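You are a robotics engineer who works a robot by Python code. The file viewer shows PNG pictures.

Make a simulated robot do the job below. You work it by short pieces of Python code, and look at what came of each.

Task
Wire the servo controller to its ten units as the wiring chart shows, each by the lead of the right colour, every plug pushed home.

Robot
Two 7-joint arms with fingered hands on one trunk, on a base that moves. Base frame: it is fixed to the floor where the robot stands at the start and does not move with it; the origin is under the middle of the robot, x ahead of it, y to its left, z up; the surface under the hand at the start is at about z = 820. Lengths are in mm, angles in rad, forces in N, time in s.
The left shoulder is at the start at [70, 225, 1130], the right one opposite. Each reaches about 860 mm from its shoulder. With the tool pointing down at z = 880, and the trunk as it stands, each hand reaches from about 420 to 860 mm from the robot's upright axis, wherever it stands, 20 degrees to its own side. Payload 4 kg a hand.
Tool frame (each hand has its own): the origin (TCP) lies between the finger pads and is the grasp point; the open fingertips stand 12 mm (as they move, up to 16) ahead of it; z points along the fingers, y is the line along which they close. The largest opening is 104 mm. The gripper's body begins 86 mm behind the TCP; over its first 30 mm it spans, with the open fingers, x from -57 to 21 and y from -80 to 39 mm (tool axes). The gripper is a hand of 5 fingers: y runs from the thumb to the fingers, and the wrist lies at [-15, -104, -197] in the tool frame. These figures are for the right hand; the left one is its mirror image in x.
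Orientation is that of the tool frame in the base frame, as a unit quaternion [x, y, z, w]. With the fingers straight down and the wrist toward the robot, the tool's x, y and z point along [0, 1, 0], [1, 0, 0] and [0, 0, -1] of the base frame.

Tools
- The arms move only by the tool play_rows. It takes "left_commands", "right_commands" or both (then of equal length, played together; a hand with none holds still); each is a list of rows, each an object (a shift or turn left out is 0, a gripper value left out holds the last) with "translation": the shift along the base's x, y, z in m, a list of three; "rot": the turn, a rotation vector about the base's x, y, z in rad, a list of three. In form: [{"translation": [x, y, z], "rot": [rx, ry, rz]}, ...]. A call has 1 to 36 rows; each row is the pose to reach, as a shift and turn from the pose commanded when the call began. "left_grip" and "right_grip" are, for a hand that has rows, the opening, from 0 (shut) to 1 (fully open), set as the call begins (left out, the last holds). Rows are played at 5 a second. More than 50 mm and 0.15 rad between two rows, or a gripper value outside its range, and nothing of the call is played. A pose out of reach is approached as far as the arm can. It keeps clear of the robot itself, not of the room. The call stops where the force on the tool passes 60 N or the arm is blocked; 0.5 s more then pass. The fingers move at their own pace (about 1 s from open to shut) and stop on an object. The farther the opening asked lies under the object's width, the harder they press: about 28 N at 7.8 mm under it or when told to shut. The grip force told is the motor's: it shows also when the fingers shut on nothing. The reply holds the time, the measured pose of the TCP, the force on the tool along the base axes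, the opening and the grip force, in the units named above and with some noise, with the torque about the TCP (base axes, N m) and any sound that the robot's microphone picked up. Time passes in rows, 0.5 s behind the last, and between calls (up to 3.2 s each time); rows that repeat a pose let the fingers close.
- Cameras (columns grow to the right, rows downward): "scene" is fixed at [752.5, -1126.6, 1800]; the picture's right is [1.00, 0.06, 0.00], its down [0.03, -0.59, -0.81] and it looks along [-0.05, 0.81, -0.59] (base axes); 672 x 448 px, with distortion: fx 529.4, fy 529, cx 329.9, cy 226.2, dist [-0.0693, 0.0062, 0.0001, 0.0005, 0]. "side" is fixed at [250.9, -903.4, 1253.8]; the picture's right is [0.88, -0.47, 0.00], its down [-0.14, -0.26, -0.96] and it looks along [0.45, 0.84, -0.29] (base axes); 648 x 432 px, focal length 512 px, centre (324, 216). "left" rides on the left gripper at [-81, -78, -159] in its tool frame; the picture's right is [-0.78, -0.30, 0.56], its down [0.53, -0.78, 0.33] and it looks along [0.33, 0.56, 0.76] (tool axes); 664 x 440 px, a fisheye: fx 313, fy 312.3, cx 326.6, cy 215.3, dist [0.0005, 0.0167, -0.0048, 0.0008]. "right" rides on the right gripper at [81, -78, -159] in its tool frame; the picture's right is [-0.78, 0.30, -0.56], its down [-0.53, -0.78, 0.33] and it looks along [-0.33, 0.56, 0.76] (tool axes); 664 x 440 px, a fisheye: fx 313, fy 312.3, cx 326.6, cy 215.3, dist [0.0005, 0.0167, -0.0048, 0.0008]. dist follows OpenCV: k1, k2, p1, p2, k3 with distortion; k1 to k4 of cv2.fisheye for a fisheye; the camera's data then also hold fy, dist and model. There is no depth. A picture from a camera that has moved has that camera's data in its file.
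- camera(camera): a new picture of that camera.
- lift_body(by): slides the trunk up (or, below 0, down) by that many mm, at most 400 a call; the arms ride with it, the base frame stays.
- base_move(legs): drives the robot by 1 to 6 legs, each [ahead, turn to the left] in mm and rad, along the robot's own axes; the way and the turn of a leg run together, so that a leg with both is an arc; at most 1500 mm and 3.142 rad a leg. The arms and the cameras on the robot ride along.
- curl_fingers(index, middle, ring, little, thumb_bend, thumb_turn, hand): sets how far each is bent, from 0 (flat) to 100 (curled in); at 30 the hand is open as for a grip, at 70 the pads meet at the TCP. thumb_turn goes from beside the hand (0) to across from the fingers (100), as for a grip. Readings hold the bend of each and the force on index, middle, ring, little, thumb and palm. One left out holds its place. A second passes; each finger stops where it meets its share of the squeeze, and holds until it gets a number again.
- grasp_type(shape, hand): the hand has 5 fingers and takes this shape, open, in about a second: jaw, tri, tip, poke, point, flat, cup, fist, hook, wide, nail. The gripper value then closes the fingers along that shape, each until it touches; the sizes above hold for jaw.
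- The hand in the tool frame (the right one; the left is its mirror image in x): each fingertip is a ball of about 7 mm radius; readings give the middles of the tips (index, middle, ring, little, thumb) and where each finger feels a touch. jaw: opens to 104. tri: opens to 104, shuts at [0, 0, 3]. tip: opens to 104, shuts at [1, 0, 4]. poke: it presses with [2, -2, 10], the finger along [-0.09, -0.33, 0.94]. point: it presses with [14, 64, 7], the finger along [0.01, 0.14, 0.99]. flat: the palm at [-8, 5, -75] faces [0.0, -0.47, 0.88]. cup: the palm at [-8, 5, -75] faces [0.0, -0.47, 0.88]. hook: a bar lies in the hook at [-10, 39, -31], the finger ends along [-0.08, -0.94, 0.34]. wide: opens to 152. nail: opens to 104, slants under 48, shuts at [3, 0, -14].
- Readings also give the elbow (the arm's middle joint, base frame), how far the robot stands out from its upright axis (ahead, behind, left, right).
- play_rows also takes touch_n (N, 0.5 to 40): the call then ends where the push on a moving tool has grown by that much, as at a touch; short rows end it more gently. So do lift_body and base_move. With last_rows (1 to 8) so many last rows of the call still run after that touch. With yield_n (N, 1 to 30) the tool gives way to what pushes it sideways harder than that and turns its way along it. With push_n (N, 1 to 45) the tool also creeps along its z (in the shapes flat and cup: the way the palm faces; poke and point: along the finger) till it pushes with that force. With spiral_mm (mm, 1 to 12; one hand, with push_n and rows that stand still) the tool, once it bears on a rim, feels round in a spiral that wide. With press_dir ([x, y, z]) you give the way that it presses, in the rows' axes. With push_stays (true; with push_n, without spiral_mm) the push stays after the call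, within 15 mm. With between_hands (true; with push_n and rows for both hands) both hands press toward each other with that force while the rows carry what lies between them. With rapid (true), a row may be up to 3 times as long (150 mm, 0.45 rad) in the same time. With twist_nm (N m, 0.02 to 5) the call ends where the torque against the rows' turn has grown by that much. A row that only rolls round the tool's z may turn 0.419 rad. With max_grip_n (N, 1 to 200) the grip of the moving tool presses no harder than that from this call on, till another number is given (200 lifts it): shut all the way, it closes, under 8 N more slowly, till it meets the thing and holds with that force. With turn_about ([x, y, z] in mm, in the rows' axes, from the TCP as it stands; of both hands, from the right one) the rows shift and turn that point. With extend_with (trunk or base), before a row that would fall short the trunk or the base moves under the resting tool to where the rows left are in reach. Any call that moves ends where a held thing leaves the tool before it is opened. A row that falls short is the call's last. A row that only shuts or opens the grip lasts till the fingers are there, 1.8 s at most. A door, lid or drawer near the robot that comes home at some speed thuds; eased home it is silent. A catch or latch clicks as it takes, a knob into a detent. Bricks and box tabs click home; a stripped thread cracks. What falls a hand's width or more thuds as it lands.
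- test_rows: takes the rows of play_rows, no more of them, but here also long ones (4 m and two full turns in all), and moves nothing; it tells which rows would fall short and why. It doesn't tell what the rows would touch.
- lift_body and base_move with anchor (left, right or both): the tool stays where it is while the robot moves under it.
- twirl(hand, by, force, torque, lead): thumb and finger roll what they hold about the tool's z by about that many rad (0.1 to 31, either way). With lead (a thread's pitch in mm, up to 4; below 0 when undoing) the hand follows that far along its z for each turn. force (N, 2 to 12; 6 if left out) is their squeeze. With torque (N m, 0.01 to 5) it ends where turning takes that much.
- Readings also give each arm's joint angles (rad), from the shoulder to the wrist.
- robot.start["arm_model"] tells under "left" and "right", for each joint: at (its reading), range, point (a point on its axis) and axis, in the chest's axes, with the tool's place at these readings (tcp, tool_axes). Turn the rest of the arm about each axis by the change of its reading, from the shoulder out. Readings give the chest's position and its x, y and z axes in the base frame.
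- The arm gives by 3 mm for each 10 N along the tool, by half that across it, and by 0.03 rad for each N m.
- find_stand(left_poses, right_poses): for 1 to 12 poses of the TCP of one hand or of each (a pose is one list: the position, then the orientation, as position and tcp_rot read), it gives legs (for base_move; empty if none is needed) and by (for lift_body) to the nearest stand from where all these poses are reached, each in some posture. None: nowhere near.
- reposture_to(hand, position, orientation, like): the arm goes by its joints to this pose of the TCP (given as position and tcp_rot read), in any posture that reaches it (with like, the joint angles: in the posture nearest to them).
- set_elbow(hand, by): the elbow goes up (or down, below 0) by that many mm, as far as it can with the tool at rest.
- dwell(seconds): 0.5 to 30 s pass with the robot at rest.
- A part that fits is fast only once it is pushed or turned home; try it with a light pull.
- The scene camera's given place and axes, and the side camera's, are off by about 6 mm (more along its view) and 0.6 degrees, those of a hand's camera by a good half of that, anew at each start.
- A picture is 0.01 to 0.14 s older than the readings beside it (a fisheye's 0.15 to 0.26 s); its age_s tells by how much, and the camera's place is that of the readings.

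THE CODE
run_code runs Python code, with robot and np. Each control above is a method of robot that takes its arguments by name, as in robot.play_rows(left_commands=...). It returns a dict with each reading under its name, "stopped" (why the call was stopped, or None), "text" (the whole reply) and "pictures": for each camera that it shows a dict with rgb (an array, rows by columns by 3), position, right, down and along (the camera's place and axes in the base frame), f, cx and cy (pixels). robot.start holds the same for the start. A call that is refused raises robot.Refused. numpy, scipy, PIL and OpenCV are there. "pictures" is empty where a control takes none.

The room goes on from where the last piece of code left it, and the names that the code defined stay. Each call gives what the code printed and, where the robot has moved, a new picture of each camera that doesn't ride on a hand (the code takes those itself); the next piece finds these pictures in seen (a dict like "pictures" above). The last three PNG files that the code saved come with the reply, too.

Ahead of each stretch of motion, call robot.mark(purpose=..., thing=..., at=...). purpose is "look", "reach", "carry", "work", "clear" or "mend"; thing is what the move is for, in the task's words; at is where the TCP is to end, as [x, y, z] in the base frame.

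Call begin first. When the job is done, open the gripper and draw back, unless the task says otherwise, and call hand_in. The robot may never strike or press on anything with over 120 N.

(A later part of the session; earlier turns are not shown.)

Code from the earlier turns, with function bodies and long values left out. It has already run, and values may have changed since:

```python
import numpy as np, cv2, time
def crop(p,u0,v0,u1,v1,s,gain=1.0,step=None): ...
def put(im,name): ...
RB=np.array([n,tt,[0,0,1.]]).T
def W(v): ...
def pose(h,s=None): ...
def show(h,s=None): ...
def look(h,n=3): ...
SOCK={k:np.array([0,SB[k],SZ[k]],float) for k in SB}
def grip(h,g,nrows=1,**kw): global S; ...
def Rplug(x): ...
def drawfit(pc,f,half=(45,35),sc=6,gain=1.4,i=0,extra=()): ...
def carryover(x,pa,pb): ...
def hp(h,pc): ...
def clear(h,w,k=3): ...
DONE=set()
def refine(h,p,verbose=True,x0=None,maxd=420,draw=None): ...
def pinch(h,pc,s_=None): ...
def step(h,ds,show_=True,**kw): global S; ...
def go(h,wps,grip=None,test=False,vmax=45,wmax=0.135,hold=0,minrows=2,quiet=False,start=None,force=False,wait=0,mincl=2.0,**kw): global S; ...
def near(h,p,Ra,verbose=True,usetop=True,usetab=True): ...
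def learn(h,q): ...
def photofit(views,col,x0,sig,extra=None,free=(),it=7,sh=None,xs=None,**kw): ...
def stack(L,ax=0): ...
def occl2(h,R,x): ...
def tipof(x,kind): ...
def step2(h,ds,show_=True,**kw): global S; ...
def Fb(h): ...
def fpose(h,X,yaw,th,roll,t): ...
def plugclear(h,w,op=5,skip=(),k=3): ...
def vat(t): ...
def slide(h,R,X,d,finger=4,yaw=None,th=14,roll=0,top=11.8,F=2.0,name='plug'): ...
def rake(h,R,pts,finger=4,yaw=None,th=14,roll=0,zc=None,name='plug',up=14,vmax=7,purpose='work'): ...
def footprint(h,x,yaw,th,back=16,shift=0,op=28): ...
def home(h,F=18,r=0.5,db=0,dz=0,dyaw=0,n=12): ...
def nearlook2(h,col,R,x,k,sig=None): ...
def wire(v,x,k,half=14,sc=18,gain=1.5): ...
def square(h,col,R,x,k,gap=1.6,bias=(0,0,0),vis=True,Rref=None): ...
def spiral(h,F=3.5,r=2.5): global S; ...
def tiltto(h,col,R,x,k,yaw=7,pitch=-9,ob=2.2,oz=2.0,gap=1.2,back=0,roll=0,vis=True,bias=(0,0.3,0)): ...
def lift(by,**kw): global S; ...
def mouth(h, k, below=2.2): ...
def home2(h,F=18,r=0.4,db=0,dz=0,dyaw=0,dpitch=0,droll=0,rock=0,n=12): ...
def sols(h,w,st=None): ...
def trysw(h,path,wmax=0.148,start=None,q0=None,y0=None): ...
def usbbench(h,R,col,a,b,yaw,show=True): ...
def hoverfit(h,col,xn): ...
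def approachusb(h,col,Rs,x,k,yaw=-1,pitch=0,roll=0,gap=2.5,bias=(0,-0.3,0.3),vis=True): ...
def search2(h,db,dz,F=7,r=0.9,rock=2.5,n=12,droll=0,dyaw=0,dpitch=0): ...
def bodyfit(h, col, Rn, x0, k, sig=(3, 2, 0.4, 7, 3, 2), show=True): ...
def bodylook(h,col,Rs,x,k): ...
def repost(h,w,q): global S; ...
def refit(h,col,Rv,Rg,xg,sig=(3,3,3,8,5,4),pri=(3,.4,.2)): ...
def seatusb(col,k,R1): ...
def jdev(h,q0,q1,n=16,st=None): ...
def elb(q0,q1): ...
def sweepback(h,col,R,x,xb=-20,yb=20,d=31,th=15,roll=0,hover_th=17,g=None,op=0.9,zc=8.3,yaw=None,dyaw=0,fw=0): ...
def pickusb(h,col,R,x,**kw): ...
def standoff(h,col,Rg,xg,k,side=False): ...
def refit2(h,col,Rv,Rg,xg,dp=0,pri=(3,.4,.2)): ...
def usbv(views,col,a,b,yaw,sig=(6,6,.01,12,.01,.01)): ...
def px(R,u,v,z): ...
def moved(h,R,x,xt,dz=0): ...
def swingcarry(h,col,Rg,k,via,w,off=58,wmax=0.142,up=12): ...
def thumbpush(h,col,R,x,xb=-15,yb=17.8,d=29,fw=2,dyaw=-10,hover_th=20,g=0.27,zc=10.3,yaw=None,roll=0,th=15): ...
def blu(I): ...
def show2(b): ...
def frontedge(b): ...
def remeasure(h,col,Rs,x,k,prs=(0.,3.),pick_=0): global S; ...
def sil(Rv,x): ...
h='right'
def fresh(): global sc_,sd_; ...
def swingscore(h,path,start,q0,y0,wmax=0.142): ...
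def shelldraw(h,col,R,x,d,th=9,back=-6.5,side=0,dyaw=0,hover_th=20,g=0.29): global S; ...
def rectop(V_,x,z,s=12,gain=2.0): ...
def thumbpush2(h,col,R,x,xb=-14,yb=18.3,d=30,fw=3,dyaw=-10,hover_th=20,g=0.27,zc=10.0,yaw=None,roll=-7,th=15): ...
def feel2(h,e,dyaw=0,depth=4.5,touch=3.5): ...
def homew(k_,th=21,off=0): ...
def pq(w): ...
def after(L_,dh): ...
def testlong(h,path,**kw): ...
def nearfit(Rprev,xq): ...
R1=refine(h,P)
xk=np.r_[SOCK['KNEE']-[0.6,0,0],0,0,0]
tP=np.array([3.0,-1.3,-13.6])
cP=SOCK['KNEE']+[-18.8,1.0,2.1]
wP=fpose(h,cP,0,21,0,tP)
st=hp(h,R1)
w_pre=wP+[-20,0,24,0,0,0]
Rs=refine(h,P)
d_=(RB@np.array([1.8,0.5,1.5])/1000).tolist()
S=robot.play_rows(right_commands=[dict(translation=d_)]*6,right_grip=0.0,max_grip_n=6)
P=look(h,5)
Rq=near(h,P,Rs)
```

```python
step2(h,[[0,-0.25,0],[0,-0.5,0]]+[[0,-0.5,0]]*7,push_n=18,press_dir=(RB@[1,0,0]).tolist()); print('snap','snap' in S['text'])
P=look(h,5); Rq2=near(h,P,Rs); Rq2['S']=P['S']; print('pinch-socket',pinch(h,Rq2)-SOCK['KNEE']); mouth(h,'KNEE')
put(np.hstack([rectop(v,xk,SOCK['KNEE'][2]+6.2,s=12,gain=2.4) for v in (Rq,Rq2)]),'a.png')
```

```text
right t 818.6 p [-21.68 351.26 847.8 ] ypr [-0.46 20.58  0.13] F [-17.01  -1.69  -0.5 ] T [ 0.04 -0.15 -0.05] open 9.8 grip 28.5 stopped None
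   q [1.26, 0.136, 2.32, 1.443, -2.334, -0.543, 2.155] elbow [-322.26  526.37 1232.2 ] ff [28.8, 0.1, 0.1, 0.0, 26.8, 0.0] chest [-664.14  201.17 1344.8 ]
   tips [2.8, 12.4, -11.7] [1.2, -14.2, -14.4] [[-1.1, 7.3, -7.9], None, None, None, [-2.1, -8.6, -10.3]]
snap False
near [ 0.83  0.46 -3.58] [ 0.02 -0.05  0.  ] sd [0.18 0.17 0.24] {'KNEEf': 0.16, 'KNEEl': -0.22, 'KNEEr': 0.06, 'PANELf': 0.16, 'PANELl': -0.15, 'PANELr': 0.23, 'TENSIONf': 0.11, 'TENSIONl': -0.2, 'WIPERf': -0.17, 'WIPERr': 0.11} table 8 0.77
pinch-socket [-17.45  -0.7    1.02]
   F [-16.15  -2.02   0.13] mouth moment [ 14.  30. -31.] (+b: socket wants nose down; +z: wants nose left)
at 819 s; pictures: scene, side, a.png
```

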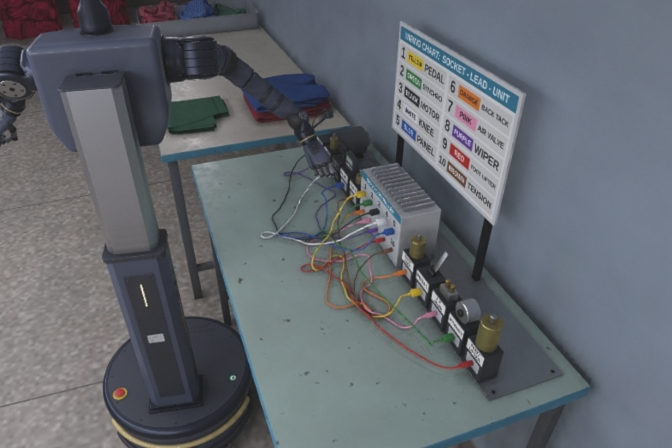

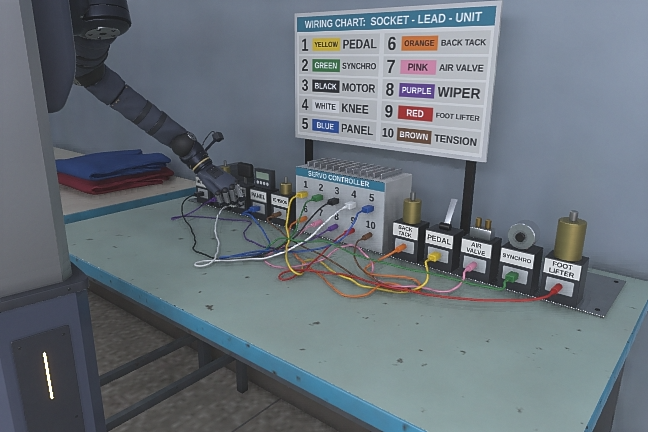

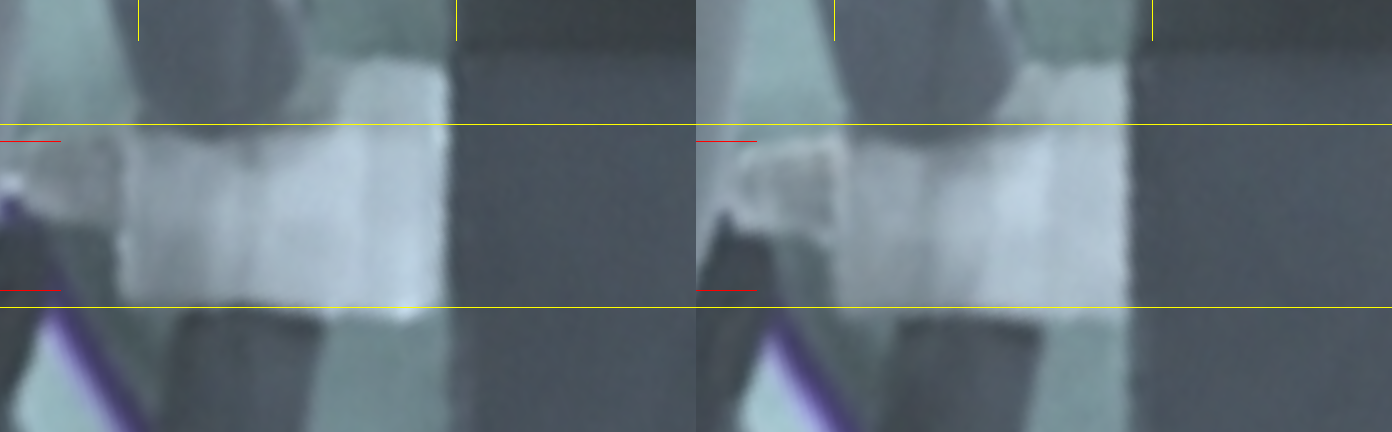

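```python
F0=Fb(h)[0]; d=(4.5-F0)/1.62+0.6; print(d)
step(h,[[-a,0,0] for a in np.r_[np.arange(1,8)*d/7,d,d,d]],touch_n=float(-F0+4.5+2.5)); print(Fb(h))
P=look(h,5); Rq3=near(h,P,Rs); Rq3['S']=P['S']; print('pinch-socket',pinch(h,Rq3)-SOCK['KNEE']); mouth(h,'KNEE')
put(np.hstack([rectop(v,xk,SOCK['KNEE'][2]+6.2,s=12,gain=2.4) for v in (Rq2,Rq3)]),'a.png')
```

```text
13.348560892783086
right t 820.8 p [-23.1  352.51 848.2 ] ypr [-0.06 20.99  0.33] F [ 4.09 -2.39 -0.2 ] T [-0.01  0.03  0.04] open 9.6 grip 27.7 stopped None
   q [1.265, 0.115, 2.32, 1.471, -2.318, -0.524, 2.149] elbow [-327.38  532.23 1232.5 ] ff [24.9, 0.1, 0.0, 0.1, 22.9, 0.1] chest [-660.59  199.55 1344.4 ]
   tips [2.8, 12.4, -11.7] [3.8, -14.7, -14.4] [[0.0, 8.5, -8.2], None, None, None, [0.1, -9.1, -10.2]]
[ 3.2  -2.39 -0.04]
near [ 1.84 -0.93 -4.65] [0.   0.   0.03] sd [0.19 0.18 0.24] {'KNEEf': 0.12, 'KNEEl': -0.12, 'KNEEr': 0.01, 'PANELf': 0.19, 'PANELl': -0.27, 'PANELr': 0.1, 'TENSIONf': 0.14, 'TENSIONl': -0.23, 'WIPERf': -0.21, 'WIPERr': 0.32} table 9 0.57
pinch-socket [-18.42   0.57   1.83]
   F [ 3.2  -2.39 -0.04] mouth moment [-37. -10.  86.] (+b: socket wants nose down; +z: wants nose left)
at 821 s; pictures: scene, side, a.png
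```

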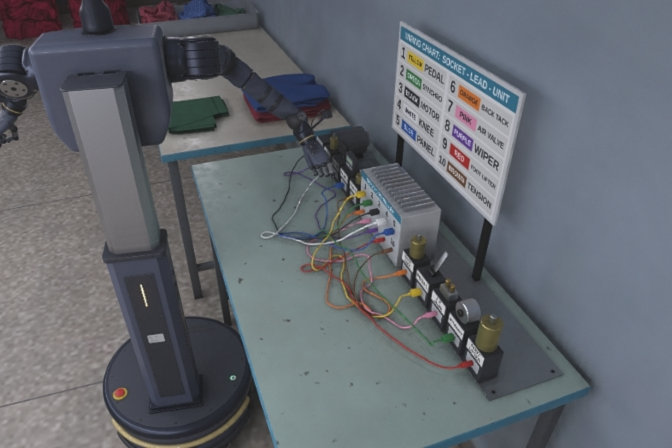

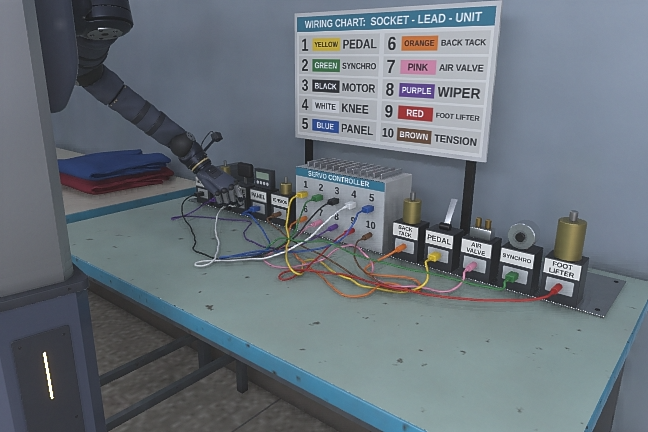

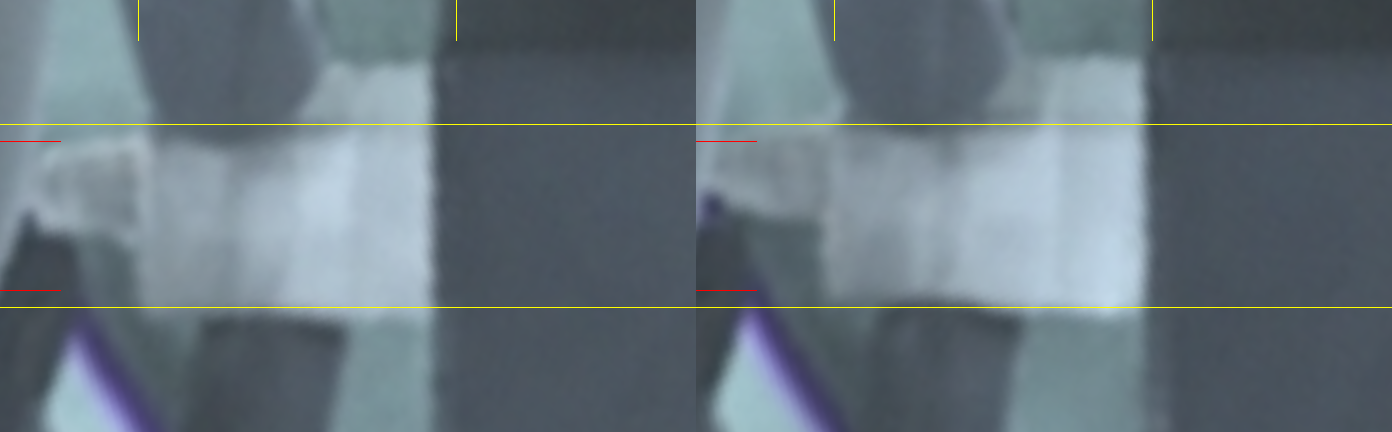

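```python
ds=[[-0.3,-0.8,0],[-1,-1.3,0]]+[[-a,-1.3,0] for a in np.arange(3,15.1,2)]+[[-15,-1.3,0]]*2
step(h,ds,touch_n=5); print(Fb(h))
P=look(h,6); Rq4=near(h,P,Rs); Rq4['S']=P['S']; print('pinch-socket',pinch(h,Rq4)-SOCK['KNEE']); mouth(h,'KNEE')
put(stack([rectop(Rq4,xk-[15,0,0,0,0,0],SOCK['KNEE'][2]+6.2,s=12,gain=2.4),crop(Rq4,240,180,420,340,2.7,2.0,20)],1),'a.png')
```

```text
right t 822.3 p [-24.63 352.51 847.2 ] ypr [ 0.19 20.9   0.42] F [1.13 0.61 1.3 ] T [-0.03  0.02  0.02] open 9.4 grip 28.0 stopped stopped in row 5 (right hand): the force on the tool changed by as much as was asked; the commanded pose now lies on the row's line, as far along as the tool got
   q [1.264, 0.113, 2.321, 1.477, -2.306, -0.517, 2.138] elbow [-332.36  533.8  1232.7 ] ff [24.5, 0.0, 0.0, 0.0, 25.1, 0.0] chest [-660.89  200.12 1344.4 ]
   tips [2.7, 10.8, -13.2] [4.2, -14.5, -15.0] [[1.3, 7.3, -7.4], None, None, None, [1.0, -9.4, -9.7]]
   >> stopped in row 5 (right hand): the force on the tool changed by as much as was asked; the commanded pose now lies on the row's line, as far along as the tool got
[1.13 0.61 1.3 ]
near [-0.02 -0.88 -4.22] [ 0.02 -0.06  0.05] sd [0.17 0.16 0.24] {'KNEEf': 0.14, 'KNEEl': -0.17, 'KNEEr': 0.04, 'PANELf': 0.14, 'PANELl': -0.39, 'PANELr': 0.08, 'TENSIONf': 0.08, 'WIPERf': -0.06, 'WIPERr': 0.13} table 10 0.61
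pinch-socket [-19.94   0.83   2.29]
   F [1.13 0.61 1.3 ] mouth moment [-28.  36.  10.] (+b: socket wants nose down; +z: wants nose left)
at 822 s; pictures: scene, side, a.png
```

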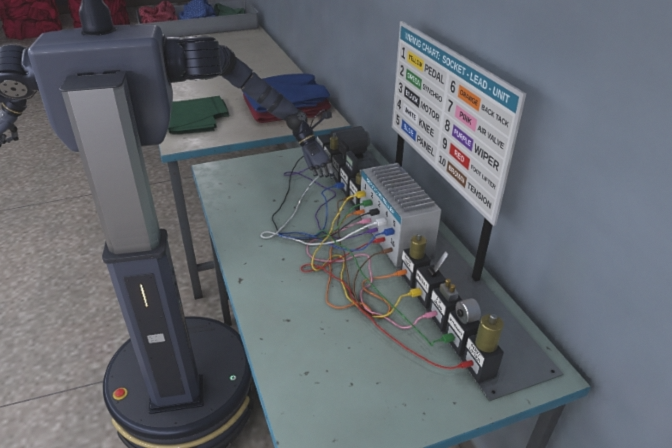

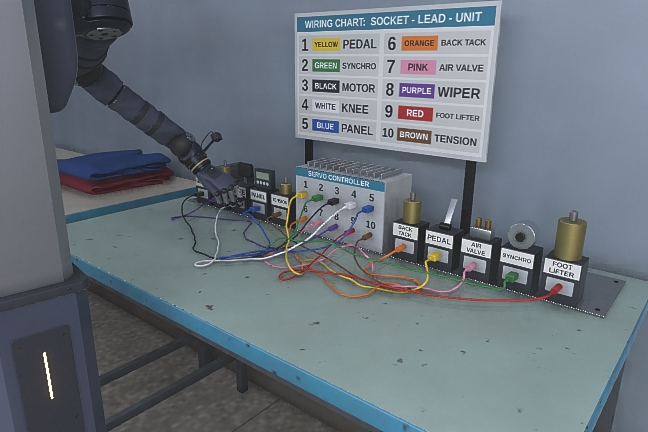

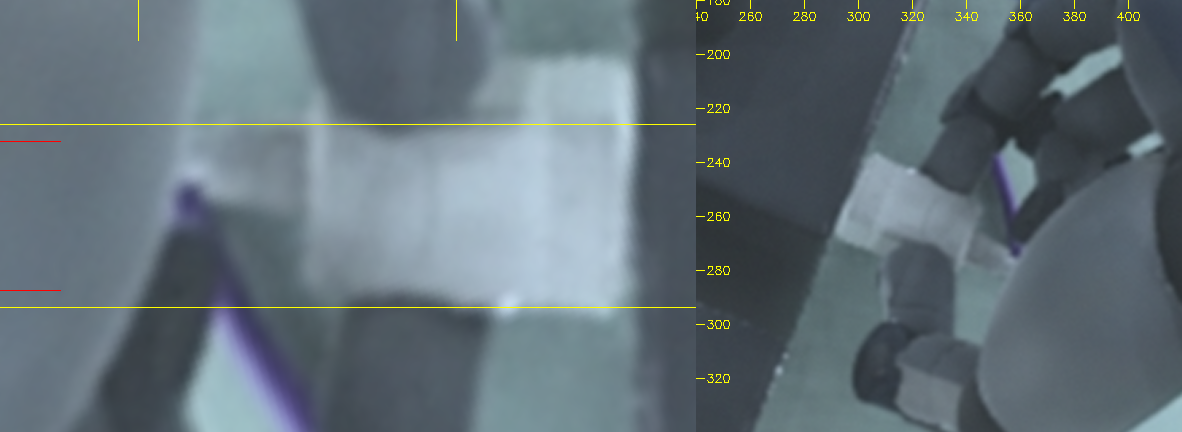

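```python
ds=[]
for i in range(11):
    wig=float(1<=i<9)
    ds.append([0,(-0.5+0.8*np.sin(i*1.0))*wig,0.6*np.cos(i*1.0)*wig,(1.5-1.5*np.sin(i*1.0))*wig,0,2*np.sin(i*1.4)*wig])
step2(h,ds,push_n=6,press_dir=(RB@[-1,0,0]).tolist()); print(Fb(h))
P=look(h,6); Rq5=near(h,P,Rs); Rq5['S']=P['S']; print('pinch-socket',pinch(h,Rq5)-SOCK['KNEE']); mouth(h,'KNEE')
put(stack([rectop(Rq5,xk,SOCK['KNEE'][2]+6.2,s=12,gain=2.4),crop(Rq5,240,180,420,340,2.7,2.0,20)],1),'a.png')
```

```text
right t 824.7 p [-25.75 351.9  846.9 ] ypr [ 0.31 20.77 -0.28] F [4.89 1.29 1.1 ] T [-0.06  0.01  0.06] open 9.1 grip 28.1 stopped None
   q [1.251, 0.099, 2.304, 1.477, -2.285, -0.534, 2.128] elbow [-335.31  529.41 1229.4 ] ff [24.1, 0.0, 0.0, 0.0, 25.6, 0.1] chest [-660.57  200.09 1344.4 ]
   tips [4.1, 12.3, -13.4] [3.9, -15.7, -14.2] [[0.6, 7.5, -7.7], None, None, None, [1.2, -10.2, -10.3]]
[4.89 1.29 1.1 ]
near [ 1.91 -0.11 -2.12] [-0.12  0.02  0.11] sd [0.23 0.17 0.25] {'KNEEf': 0.12, 'KNEEl': -0.38, 'KNEEr': -0.25, 'PANELf': 0.15, 'PANELl': 0.09, 'PANELr': -0.04, 'TENSIONf': 0.1, 'WIPERf': -0.46, 'WIPERr': -0.02} table 7 0.46
pinch-socket [-20.38   0.16   2.96]
   F [4.89 1.29 1.1 ] mouth moment [-49. -32.  42.] (+b: socket wants nose down; +z: wants nose left)
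at 825 s; pictures: scene, side, a.png
```

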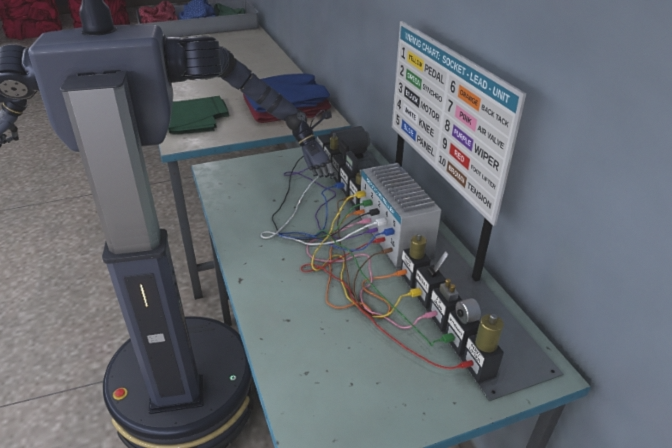

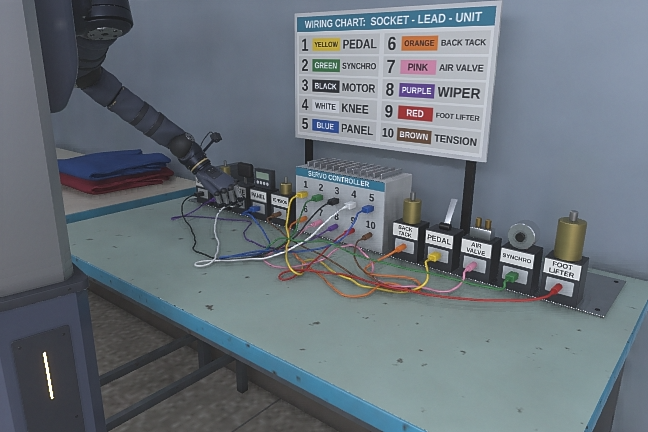

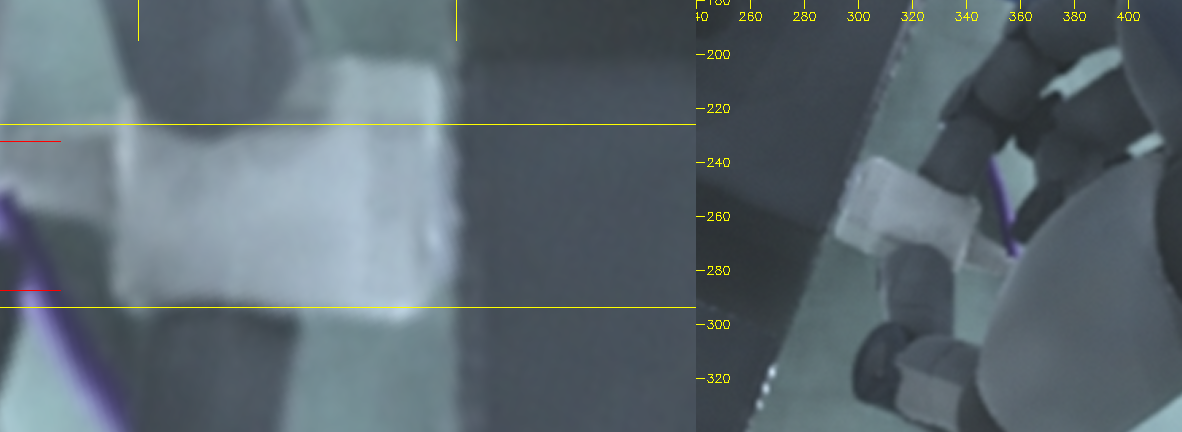

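```python
ds=[]
for i in range(7):
    wig=float(i<5)
    ds.append([0,0.5*np.sin(i*1.2)*wig,0.4*np.cos(i*1.2)*wig+0.3,(1.0-1.2*np.sin(i*1.2))*wig,0,-1+1.5*np.sin(i*1.4)*wig])
step2(h,ds,push_n=12,press_dir=(RB@[-1,0,0]).tolist()); print(Fb(h))
P=look(h,6); Rq6=near(h,P,Rs); Rq6['S']=P['S']; print('pinch-socket',pinch(h,Rq6)-SOCK['KNEE']); mouth(h,'KNEE')
put(stack([rectop(Rq6,xk,SOCK['KNEE'][2]+6.2,s=12,gain=2.4),crop(Rq6,240,180,420,340,2.7,2.0,20)],1),'a.png')
```

```text
right t 826.4 p [-33.7  351.36 848.  ] ypr [ 0.07 20.75 -0.95] F [ 3.6   0.54 -0.3 ] T [0.   0.01 0.04] open 8.9 grip 27.9 stopped None
   q [1.241, 0.073, 2.293, 1.485, -2.278, -0.552, 2.136] elbow [-342.52  530.84 1225.9 ] ff [23.7, 0.0, 0.0, 0.0, 24.9, 0.1] chest [-660.97  200.69 1345.7 ]
   tips [3.9, 11.4, -13.5] [3.9, -15.7, -14.2] [[1.4, 6.9, -9.5], None, None, None, [2.4, -10.0, -10.0]]
[ 3.6   0.54 -0.3 ]
near [ 3.2  -1.03 -3.09] [-0.01  0.03  0.13] sd [0.24 0.2  0.33] {'KNEEf': 0.07, 'KNEEl': 0.02, 'KNEEr': -0.03, 'PANELf': 0.06, 'PANELl': -0.52, 'PANELr': -0.11, 'TENSIONf': -0.03, 'WIPERf': -1.64, 'WIPERr': 0.52} table 7 0.51
pinch-socket [-26.95   0.9    2.37]
   F [ 3.6   0.54 -0.3 ] mouth moment [ 11. -43.  33.] (+b: socket wants nose down; +z: wants nose left)
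at 826 s; pictures: scene, side, a.png
```

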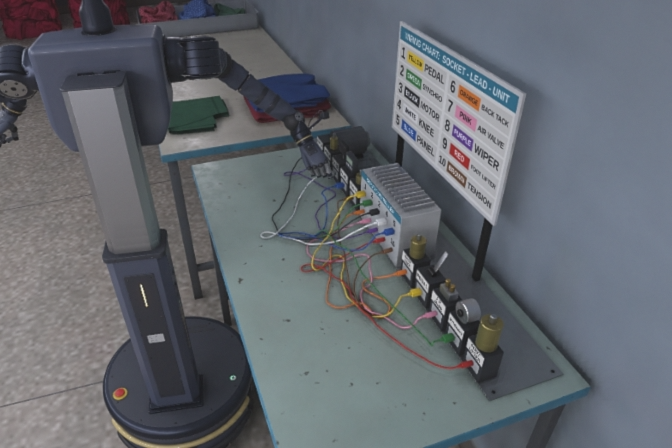

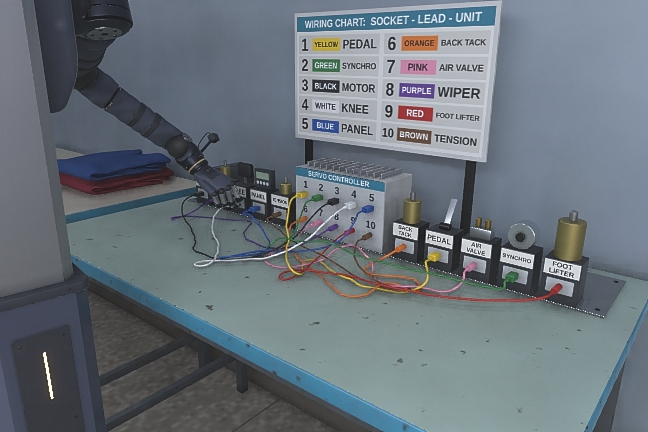

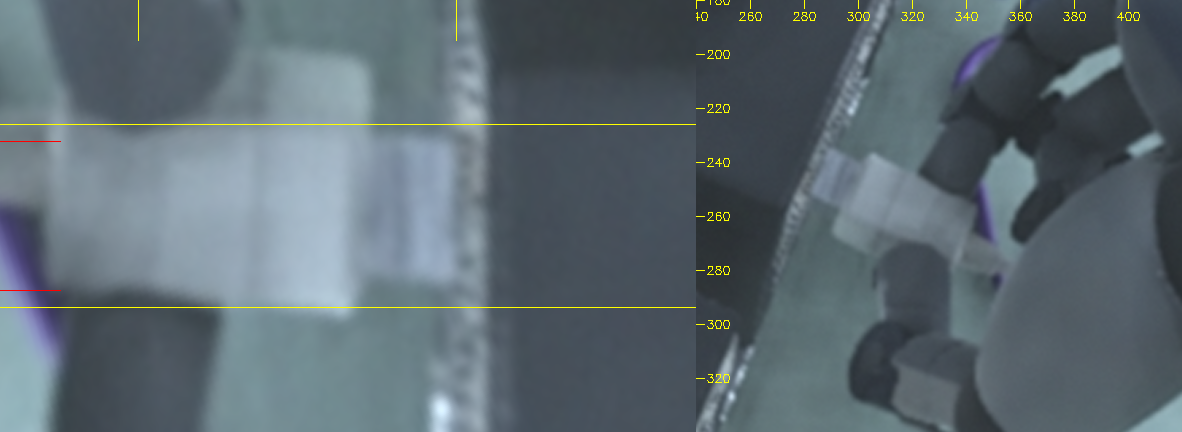

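```python
step2(h,[[-3,0,0,0.5],[-7,0,0,1],[-11,-0.5,0,1.5],[-14,-0.8,0,2],[-14,-0.8,0,2],[-14,-0.8,0,2]]); print(Fb(h))
k='KNEE'
P=look(h,8); Rn=near(h,P,Rs); Rn['S']=P['S']; pp=pinch(h,Rn); print(pp-SOCK[k]); OFFP=np.array([-19.0,1.0,2.3])
x0=np.r_[pp-OFFP,-1,0,0]; y=x0.copy()
for _ in range(3):
    ff=photofit([(Rn,occl2(h,Rn,y))],'white',x0,(3,3,3,8,3,1),xs=y,xmin=-32,it=7,extra=lambda y:(Rplug(y).T@(pp-y[:3])-OFFP)/[3,.6,.4]); y=ff['x']
print(y,round(ff['rms'],2),'tip',tipof(y,'usb')-SOCK[k],'pinch',Rplug(y).T@(pp-y[:3]))
put(stack([np.hstack([drawfit(Rn,ff,(48,34),6,gain=2.2),rectop(Rn,np.r_[y[:3],0,0,0],y[2]+6.2,s=11,gain=2.2)[:396].repeat(1,0) if False else drawfit(Rn,ff,(48,34),6,gain=1.2)]),ff['V'][0].pic(5,2.2),rectop(Rn,np.r_[y[:3],0,0,0],y[2]+6.2,s=10,gain=2.2)]),'a.png')
```

```text
right t 827.7 p [-50.54 350.57 845.8 ] ypr [ 1.92 20.88 -0.6 ] F [0.35 0.83 0.1 ] T [-0.02 -0.   -0.01] open 9.0 grip 27.9 stopped None
   q [1.26, 0.033, 2.318, 1.553, -2.25, -0.492, 2.101] elbow [-353.38  534.69 1230.7 ] ff [26.0, 0.1, 0.0, 0.0, 25.9, 0.0] chest [-661.17  200.23 1345.7 ]
   tips [3.9, 12.6, -13.0] [3.9, -15.7, -14.2] [[0.6, 6.1, -9.0], None, None, None, [2.3, -10.5, -10.1]]
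   >> heard: pop
[-0.18 -0.13 -0.34]
near [ 2.94 -0.76 -3.11] [ 0.04  0.01 -0.03] sd [0.19 0.19 0.25] {'KNEEf': -0.04, 'KNEEl': 0.07, 'KNEEr': -0.04, 'PANELf': 0.07, 'PANELl': -0.31, 'PANELr': -0.15, 'TENSIONf': 0.16, 'WIPERf': -0.14, 'WIPERr': 0.76} table 9 0.31
[-42.33   0.1    3.02]
[-30.12 350.89 853.58  -7.13 -10.88  -0.98] 3.16 tip [-13.04  -3.52  -6.  ] pinch [-18.68  -0.1    3.28]
at 828 s; pictures: scene, side, a.png
```

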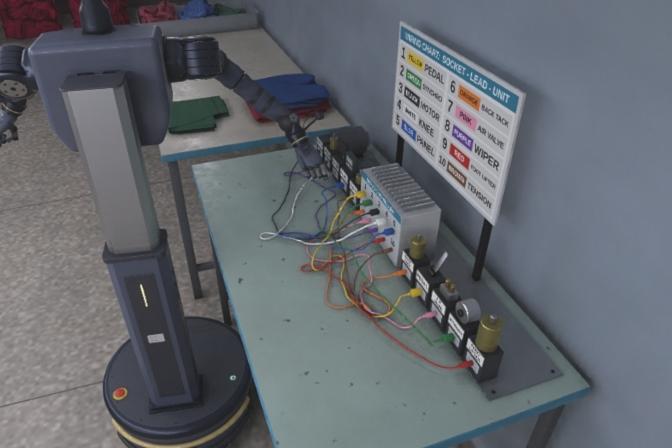

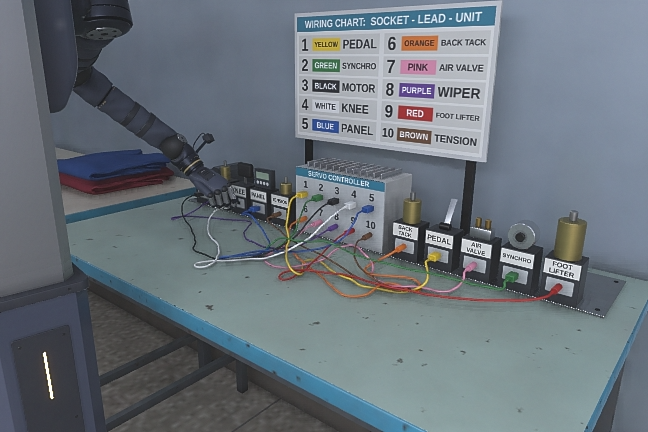

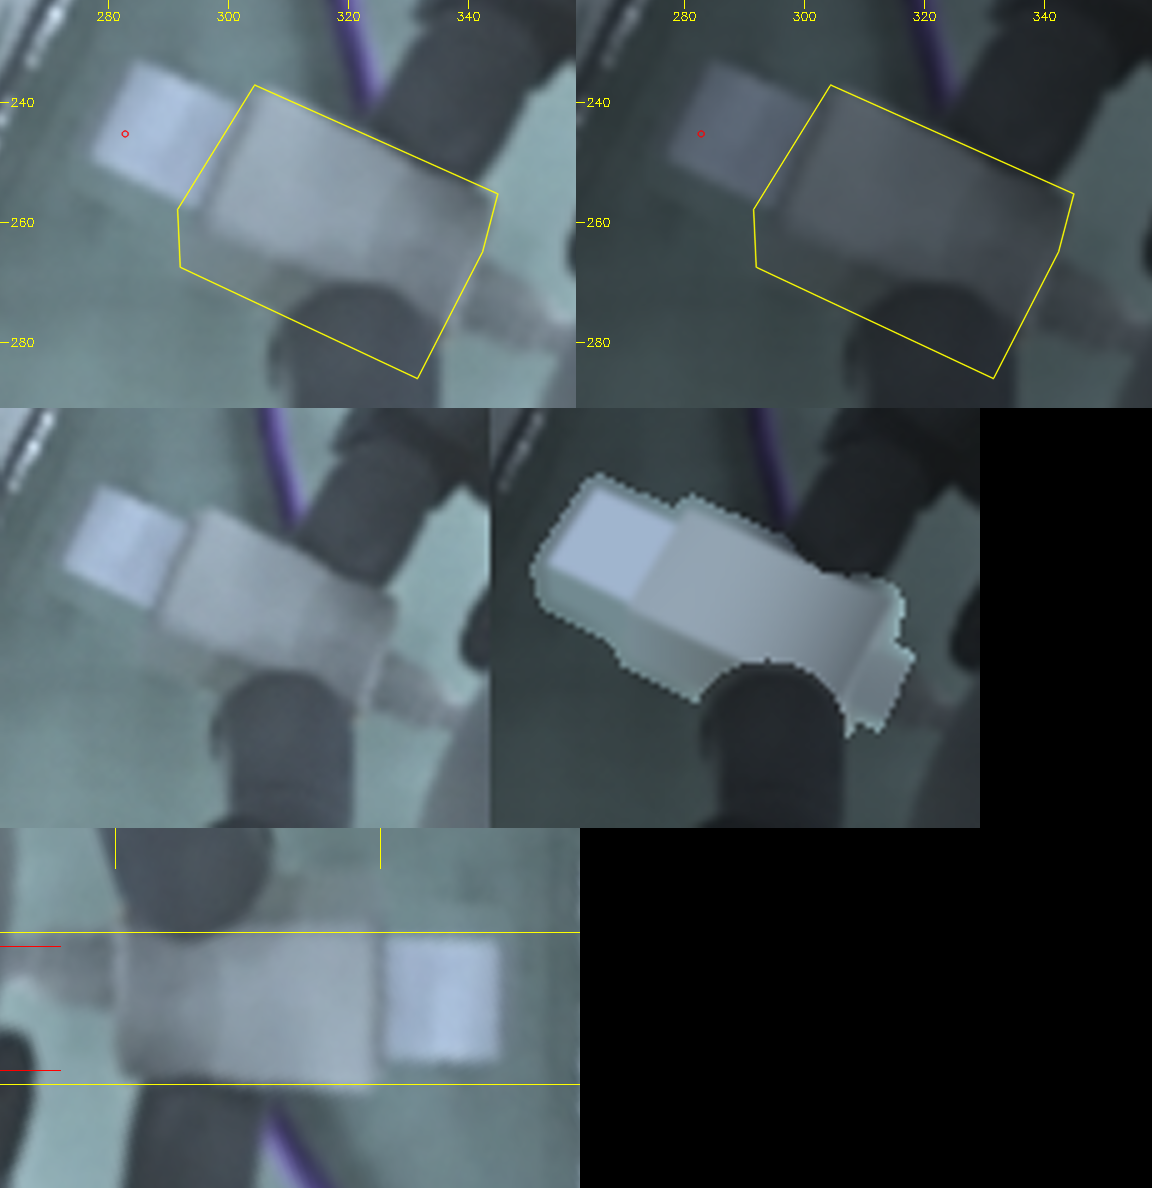

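```python
OFFP=np.array([-19.2,1.0,2.35]); x0=np.r_[pp-OFFP,-1,0.1,0]; y=x0.copy()
for _ in range(3):
    ff=photofit([(Rn,occl2(h,Rn,y))],'white',x0,(3,3,.2,8,.01,.01),xs=y,xmin=-32,it=7); y=ff['x']
print(y,round(ff['rms'],2),'tip',tipof(y,'usb')-SOCK[k],'pinch',Rplug(y).T@(pp-y[:3]))
# the same plug while it was still guided by the socket, for comparison
y6=carryover(y,Rn,Rq6); print('in socket, rigid',y6,tipof(y6,'usb')-SOCK[k])
put(stack([np.hstack([crop(Rq6,268,222,362,296,7,2.4,10),crop(Rn,268,222,362,296,7,2.4,10)]),ff['V'][0].pic(5,2.2),rectop(Rn,y,y[2]+6.2,s=10,gain=2.2)]),'a.png')
```

```text
[-29.99 353.29 857.88  -3.84   0.1    0.  ] 3.32 tip [-12.63  -0.45   0.59] pinch [-17.66  -1.44   2.48]
in socket, rigid [-14.54 352.99 857.02  -5.47   0.03  -0.3 ] [ 2.79 -1.1  -0.28]
at 828 s; pictures: a.png
```

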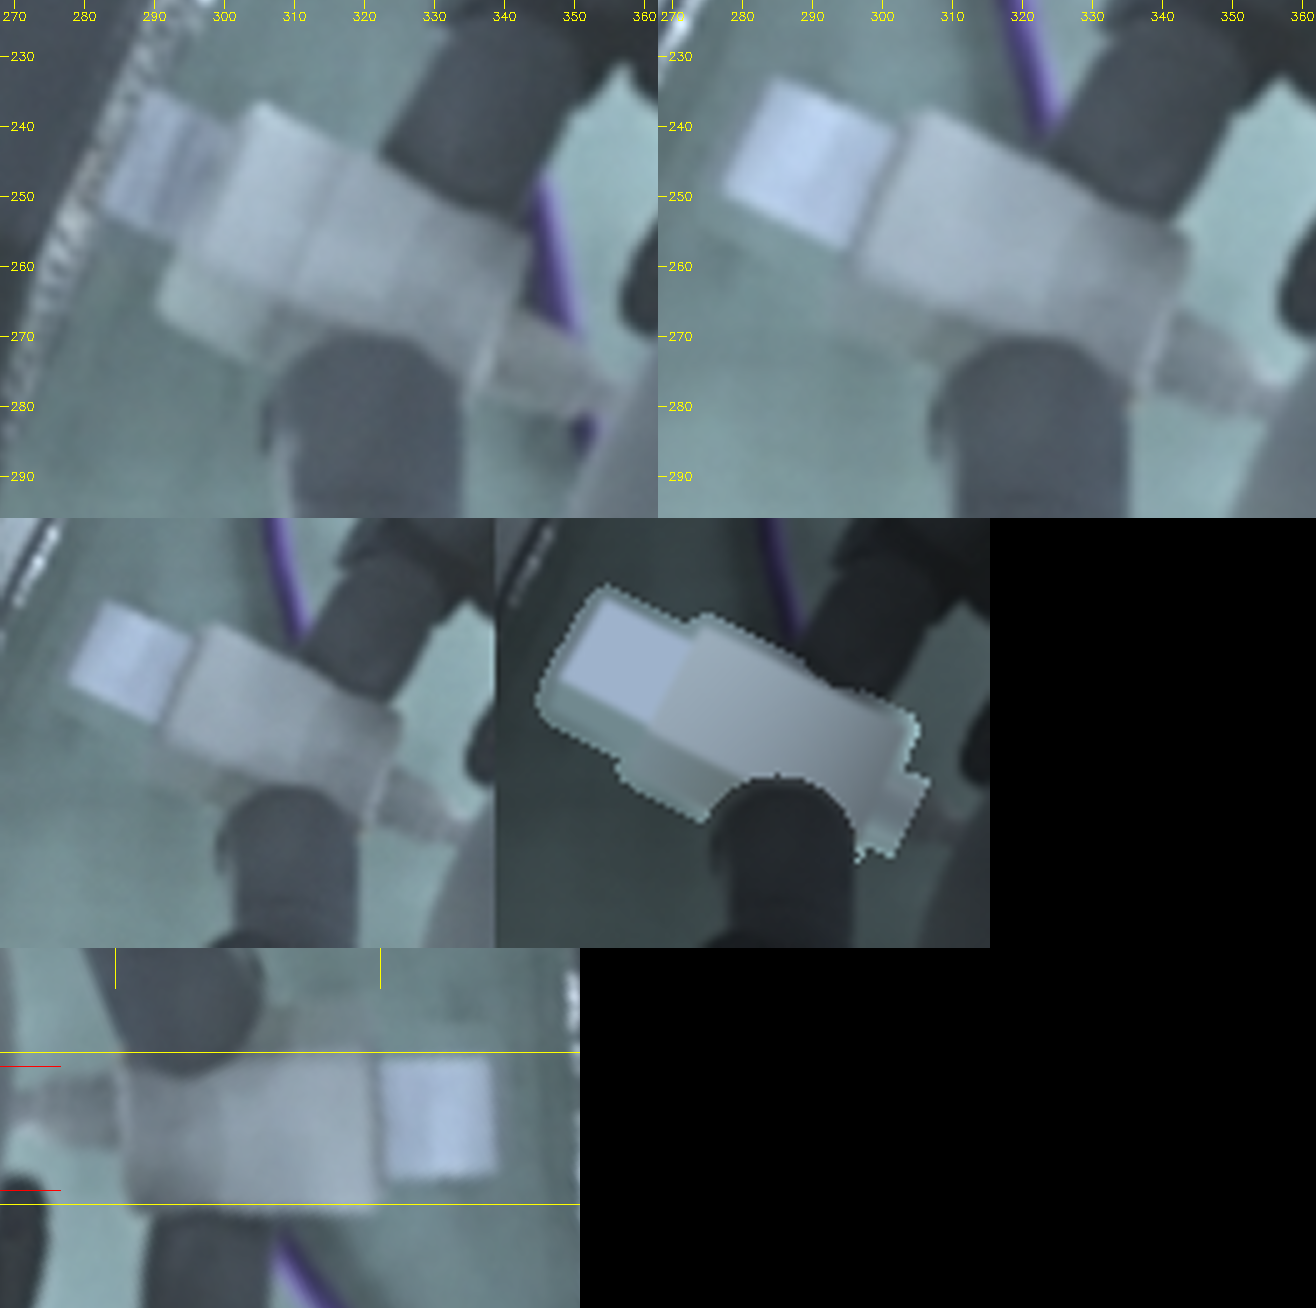

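```python
xg6=np.r_[SOCK[k]+[-7.7,0.25,0],-3,0,0]   # in Rq6 the nose was centred in the socket
print('now',carryover(xg6,Rq6,Rn),tipof(carryover(xg6,Rq6,Rn),'usb')-SOCK[k])
d_=np.array([8.3,-0.5,-0.6,0.7,0,0]); step2(h,[d_*.3,d_*.65,d_,d_,d_])
P=look(h,6); Rn2=near(h,P,Rs); Rn2['S']=P['S']; y=carryover(xg6,Rq6,Rn2); print(y,tipof(y,'usb')-SOCK[k],pinch(h,Rn2)-SOCK[k])
put(np.hstack([crop(Rn2,268,222,362,296,6,2.4,10),rectop(Rn2,np.r_[y[0],SOCK[k][1:],0,0,0],y[2]+6.2,s=12,gain=2.2)[:444].copy() if False else crop(Rq6,268,222,362,296,6,2.4,10)]),'a.png'); put(rectop(Rn2,np.r_[y[0],SOCK[k][1:],0,0,0],y[2]+6.2,s=12,gain=2.2),'b.png')
```

```text
now [-28.57 353.54 858.19  -1.38   0.08   0.29] [-11.19   0.32   0.9 ]
right t 828.8 p [-40.65 350.07 848.1 ] ypr [ 2.38 20.87 -0.69] F [ 0.21  0.24 -0.2 ] T [-0.   -0.01 -0.01] open 9.0 grip 27.6 stopped None
   q [1.253, 0.054, 2.309, 1.536, -2.25, -0.492, 2.084] elbow [-347.36  535.06 1230.6 ] ff [26.1, 0.0, 0.1, 0.1, 26.0, 0.1] chest [-661.    200.38 1345.7 ]
   tips [3.9, 12.6, -13.0] [3.9, -15.7, -14.2] [[0.4, 7.2, -9.4], None, None, None, [1.8, -9.4, -10.0]]
near [ 3.57 -0.51 -2.95] [ 0.01 -0.02  0.02] sd [0.18 0.19 0.27] {'KNEEf': -0.06, 'KNEEl': -0.17, 'KNEEr': -0.28, 'PANELf': 0.07, 'PANELl': 0.2, 'PANELr': -0.31, 'TENSIONf': 0.16, 'WIPERf': -0.09, 'WIPERr': 0.34} table 5 0.24
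[-19.34 352.26 858.83  -0.9    0.04   0.38] [-1.95 -0.87  1.53] [-33.09  -1.35   3.66]
at 829 s; pictures: scene, side, a.png, b.png
```

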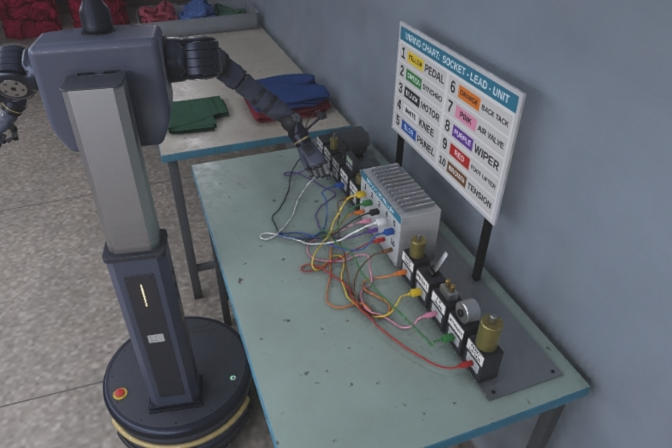

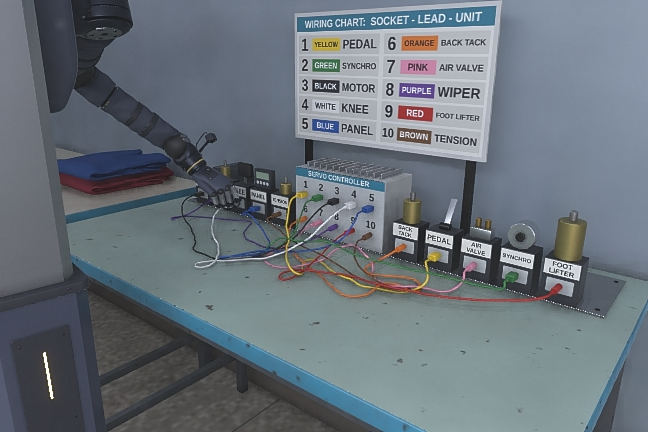

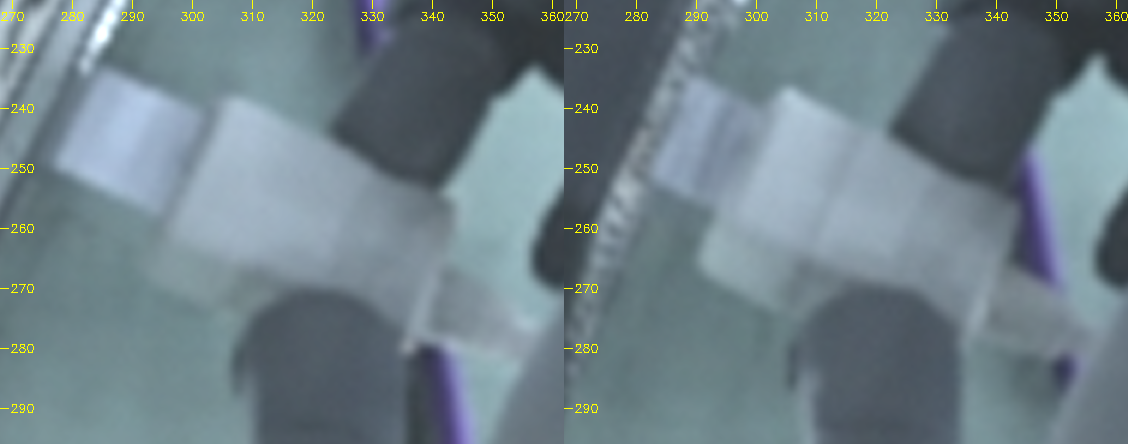

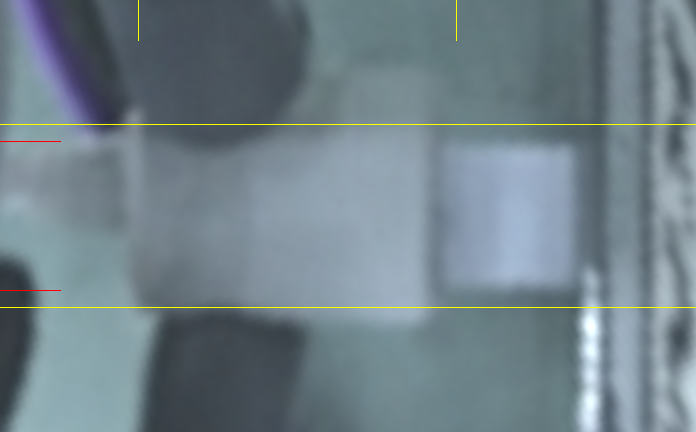

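```python
robot.mark(purpose='mend',thing='press the white plug home in KNEE again',at=W(pose(h)[0]+[15,0.7,-1.3]).tolist())
step2(h,[[0.6,0.4,-0.7],[1.2,0.7,-1.3]],show_=False)
search2(h,0,0,F=6,r=0.6,rock=2,n=11)
def kneelook():
    P=look(h,6); Rv=near(h,P,Rs); Rv['S']=P['S']; print('pinch-socket',pinch(h,Rv)-SOCK['KNEE']); mouth(h,'KNEE')
    put(stack([rectop(Rv,xk,SOCK['KNEE'][2]+6.2,s=12,gain=2.4),crop(Rv,240,180,420,340,2.7,2.0,20)],1),'a.png'); return Rv
Rq7=kneelook()
```

```text
right t 832.0 p [-35.26 350.5  846.8 ] ypr [ 2.71 20.86 -0.75] F [-5.93 -1.18  0.1 ] T [-0.   -0.09  0.  ] open 8.8 grip 27.3 stopped None
   q [1.234, 0.059, 2.293, 1.515, -2.229, -0.504, 2.068] elbow [-346.85  533.44 1222.7 ] ff [28.2, 0.0, 0.1, 0.0, 28.9, 0.0] chest [-660.83  200.52 1344.1 ]
   tips [3.5, 11.9, -12.1] [-0.6, -14.4, -14.6] [[0.5, 7.1, -8.0], None, None, None, [0.6, -9.7, -9.9]]
near [ 3.94 -0.1  -2.95] [0.03 0.12 0.01] sd [0.19 0.18 0.25] {'KNEEf': -0.07, 'KNEEl': 0.09, 'KNEEr': -0.06, 'PANELf': 0.1, 'PANELl': -0.36, 'PANELr': -0.27, 'TENSIONf': 0.19, 'WIPERf': -0.2, 'WIPERr': 0.55} table 6 0.73
pinch-socket [-29.79  -2.2    0.62]
   F [-5.93 -1.18  0.1 ] mouth moment [-16. -18.  28.] (+b: socket wants nose down; +z: wants nose left)
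at 832 s; pictures: scene, side, a.png
```

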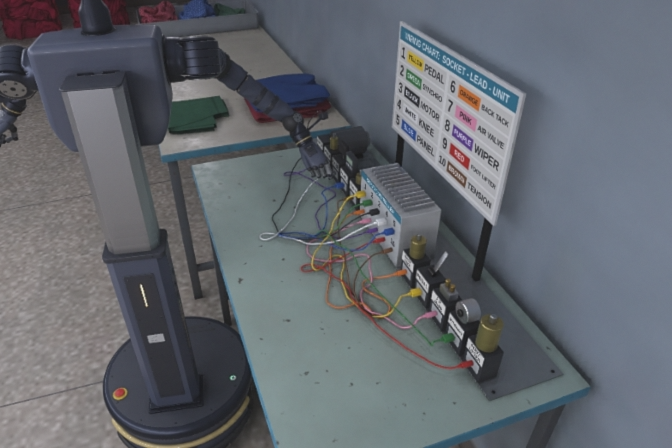

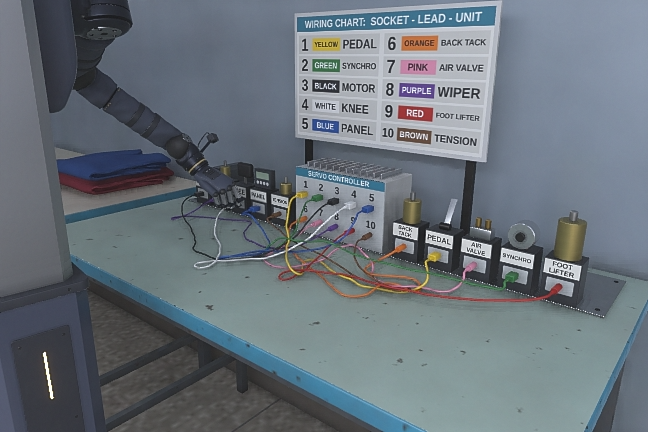

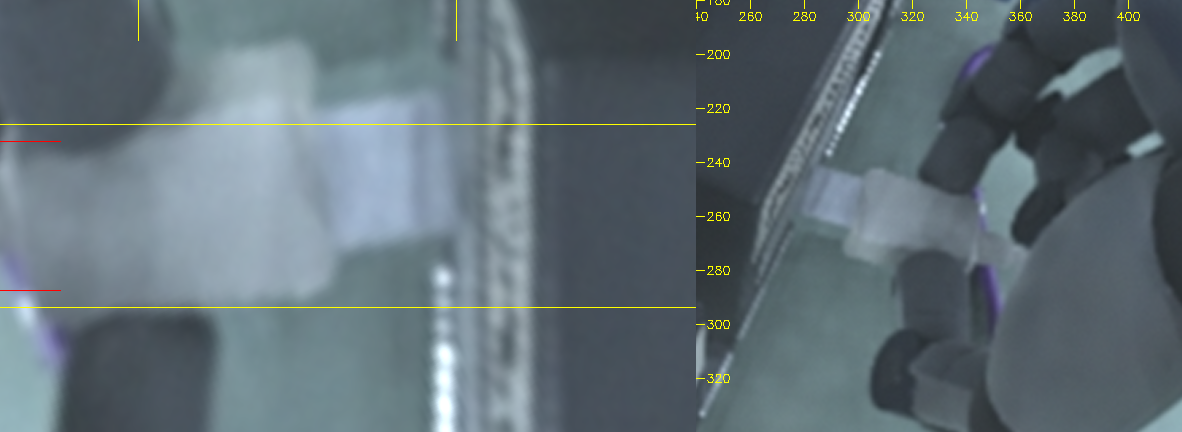

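```python
step2(h,[[-2.5,0,0],[-5,0,0,-1],[-6,0,0,-2],[-6,0,0,-2],[-6,0,0,-2]])
def kneefit(Rv):
    # the shell's top face and the body's far edge, read off a rectified picture
    pp=pinch(h,Rv,Rv['S']); x0=np.r_[pp-[-19.0,0.5,2.3],0,0,0]; return x0
Rq8=kneelook(); x0=kneefit(Rq8); print(x0[:3]-SOCK[k])
put(rectop(Rq8,np.r_[x0[0],SOCK[k][1:],0,0,0],x0[2]+5.2,s=16,gain=2.2),'b.png')
```

```text
right t 833.1 p [-38.96 350.22 845.8 ] ypr [ 0.94 21.16 -0.84] F [ 0.64 -0.27 -0.7 ] T [0.   0.   0.01] open 8.8 grip 27.7 stopped None
   q [1.229, 0.045, 2.281, 1.513, -2.222, -0.536, 2.101] elbow [-354.37  531.08 1220.7 ] ff [25.5, 0.0, 0.0, 0.0, 25.3, 0.0] chest [-661.18  201.22 1344.4 ]
   tips [3.6, 11.2, -13.5] [2.8, -14.4, -14.5] [[0.0, 6.6, -9.1], None, None, None, [1.3, -10.4, -9.9]]
near [ 2.86  0.66 -1.92] [-0.02  0.04  0.04] sd [0.17 0.16 0.21] {'KNEEf': -0.06, 'KNEEl': -0.03, 'KNEEr': -0.03, 'PANELf': 0.09, 'PANELl': -0.18, 'PANELr': -0.1, 'TENSIONf': 0.24, 'WIPERf': -0.07, 'WIPERr': 0.44} table 10 0.3
pinch-socket [-32.55  -0.99   1.71]
   F [ 0.24 -0.15 -0.32] mouth moment [ -1. -14.  15.] (+b: socket wants nose down; +z: wants nose left)
[-13.55  -1.49  -0.59]
at 833 s; pictures: scene, side, a.png, b.png
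```

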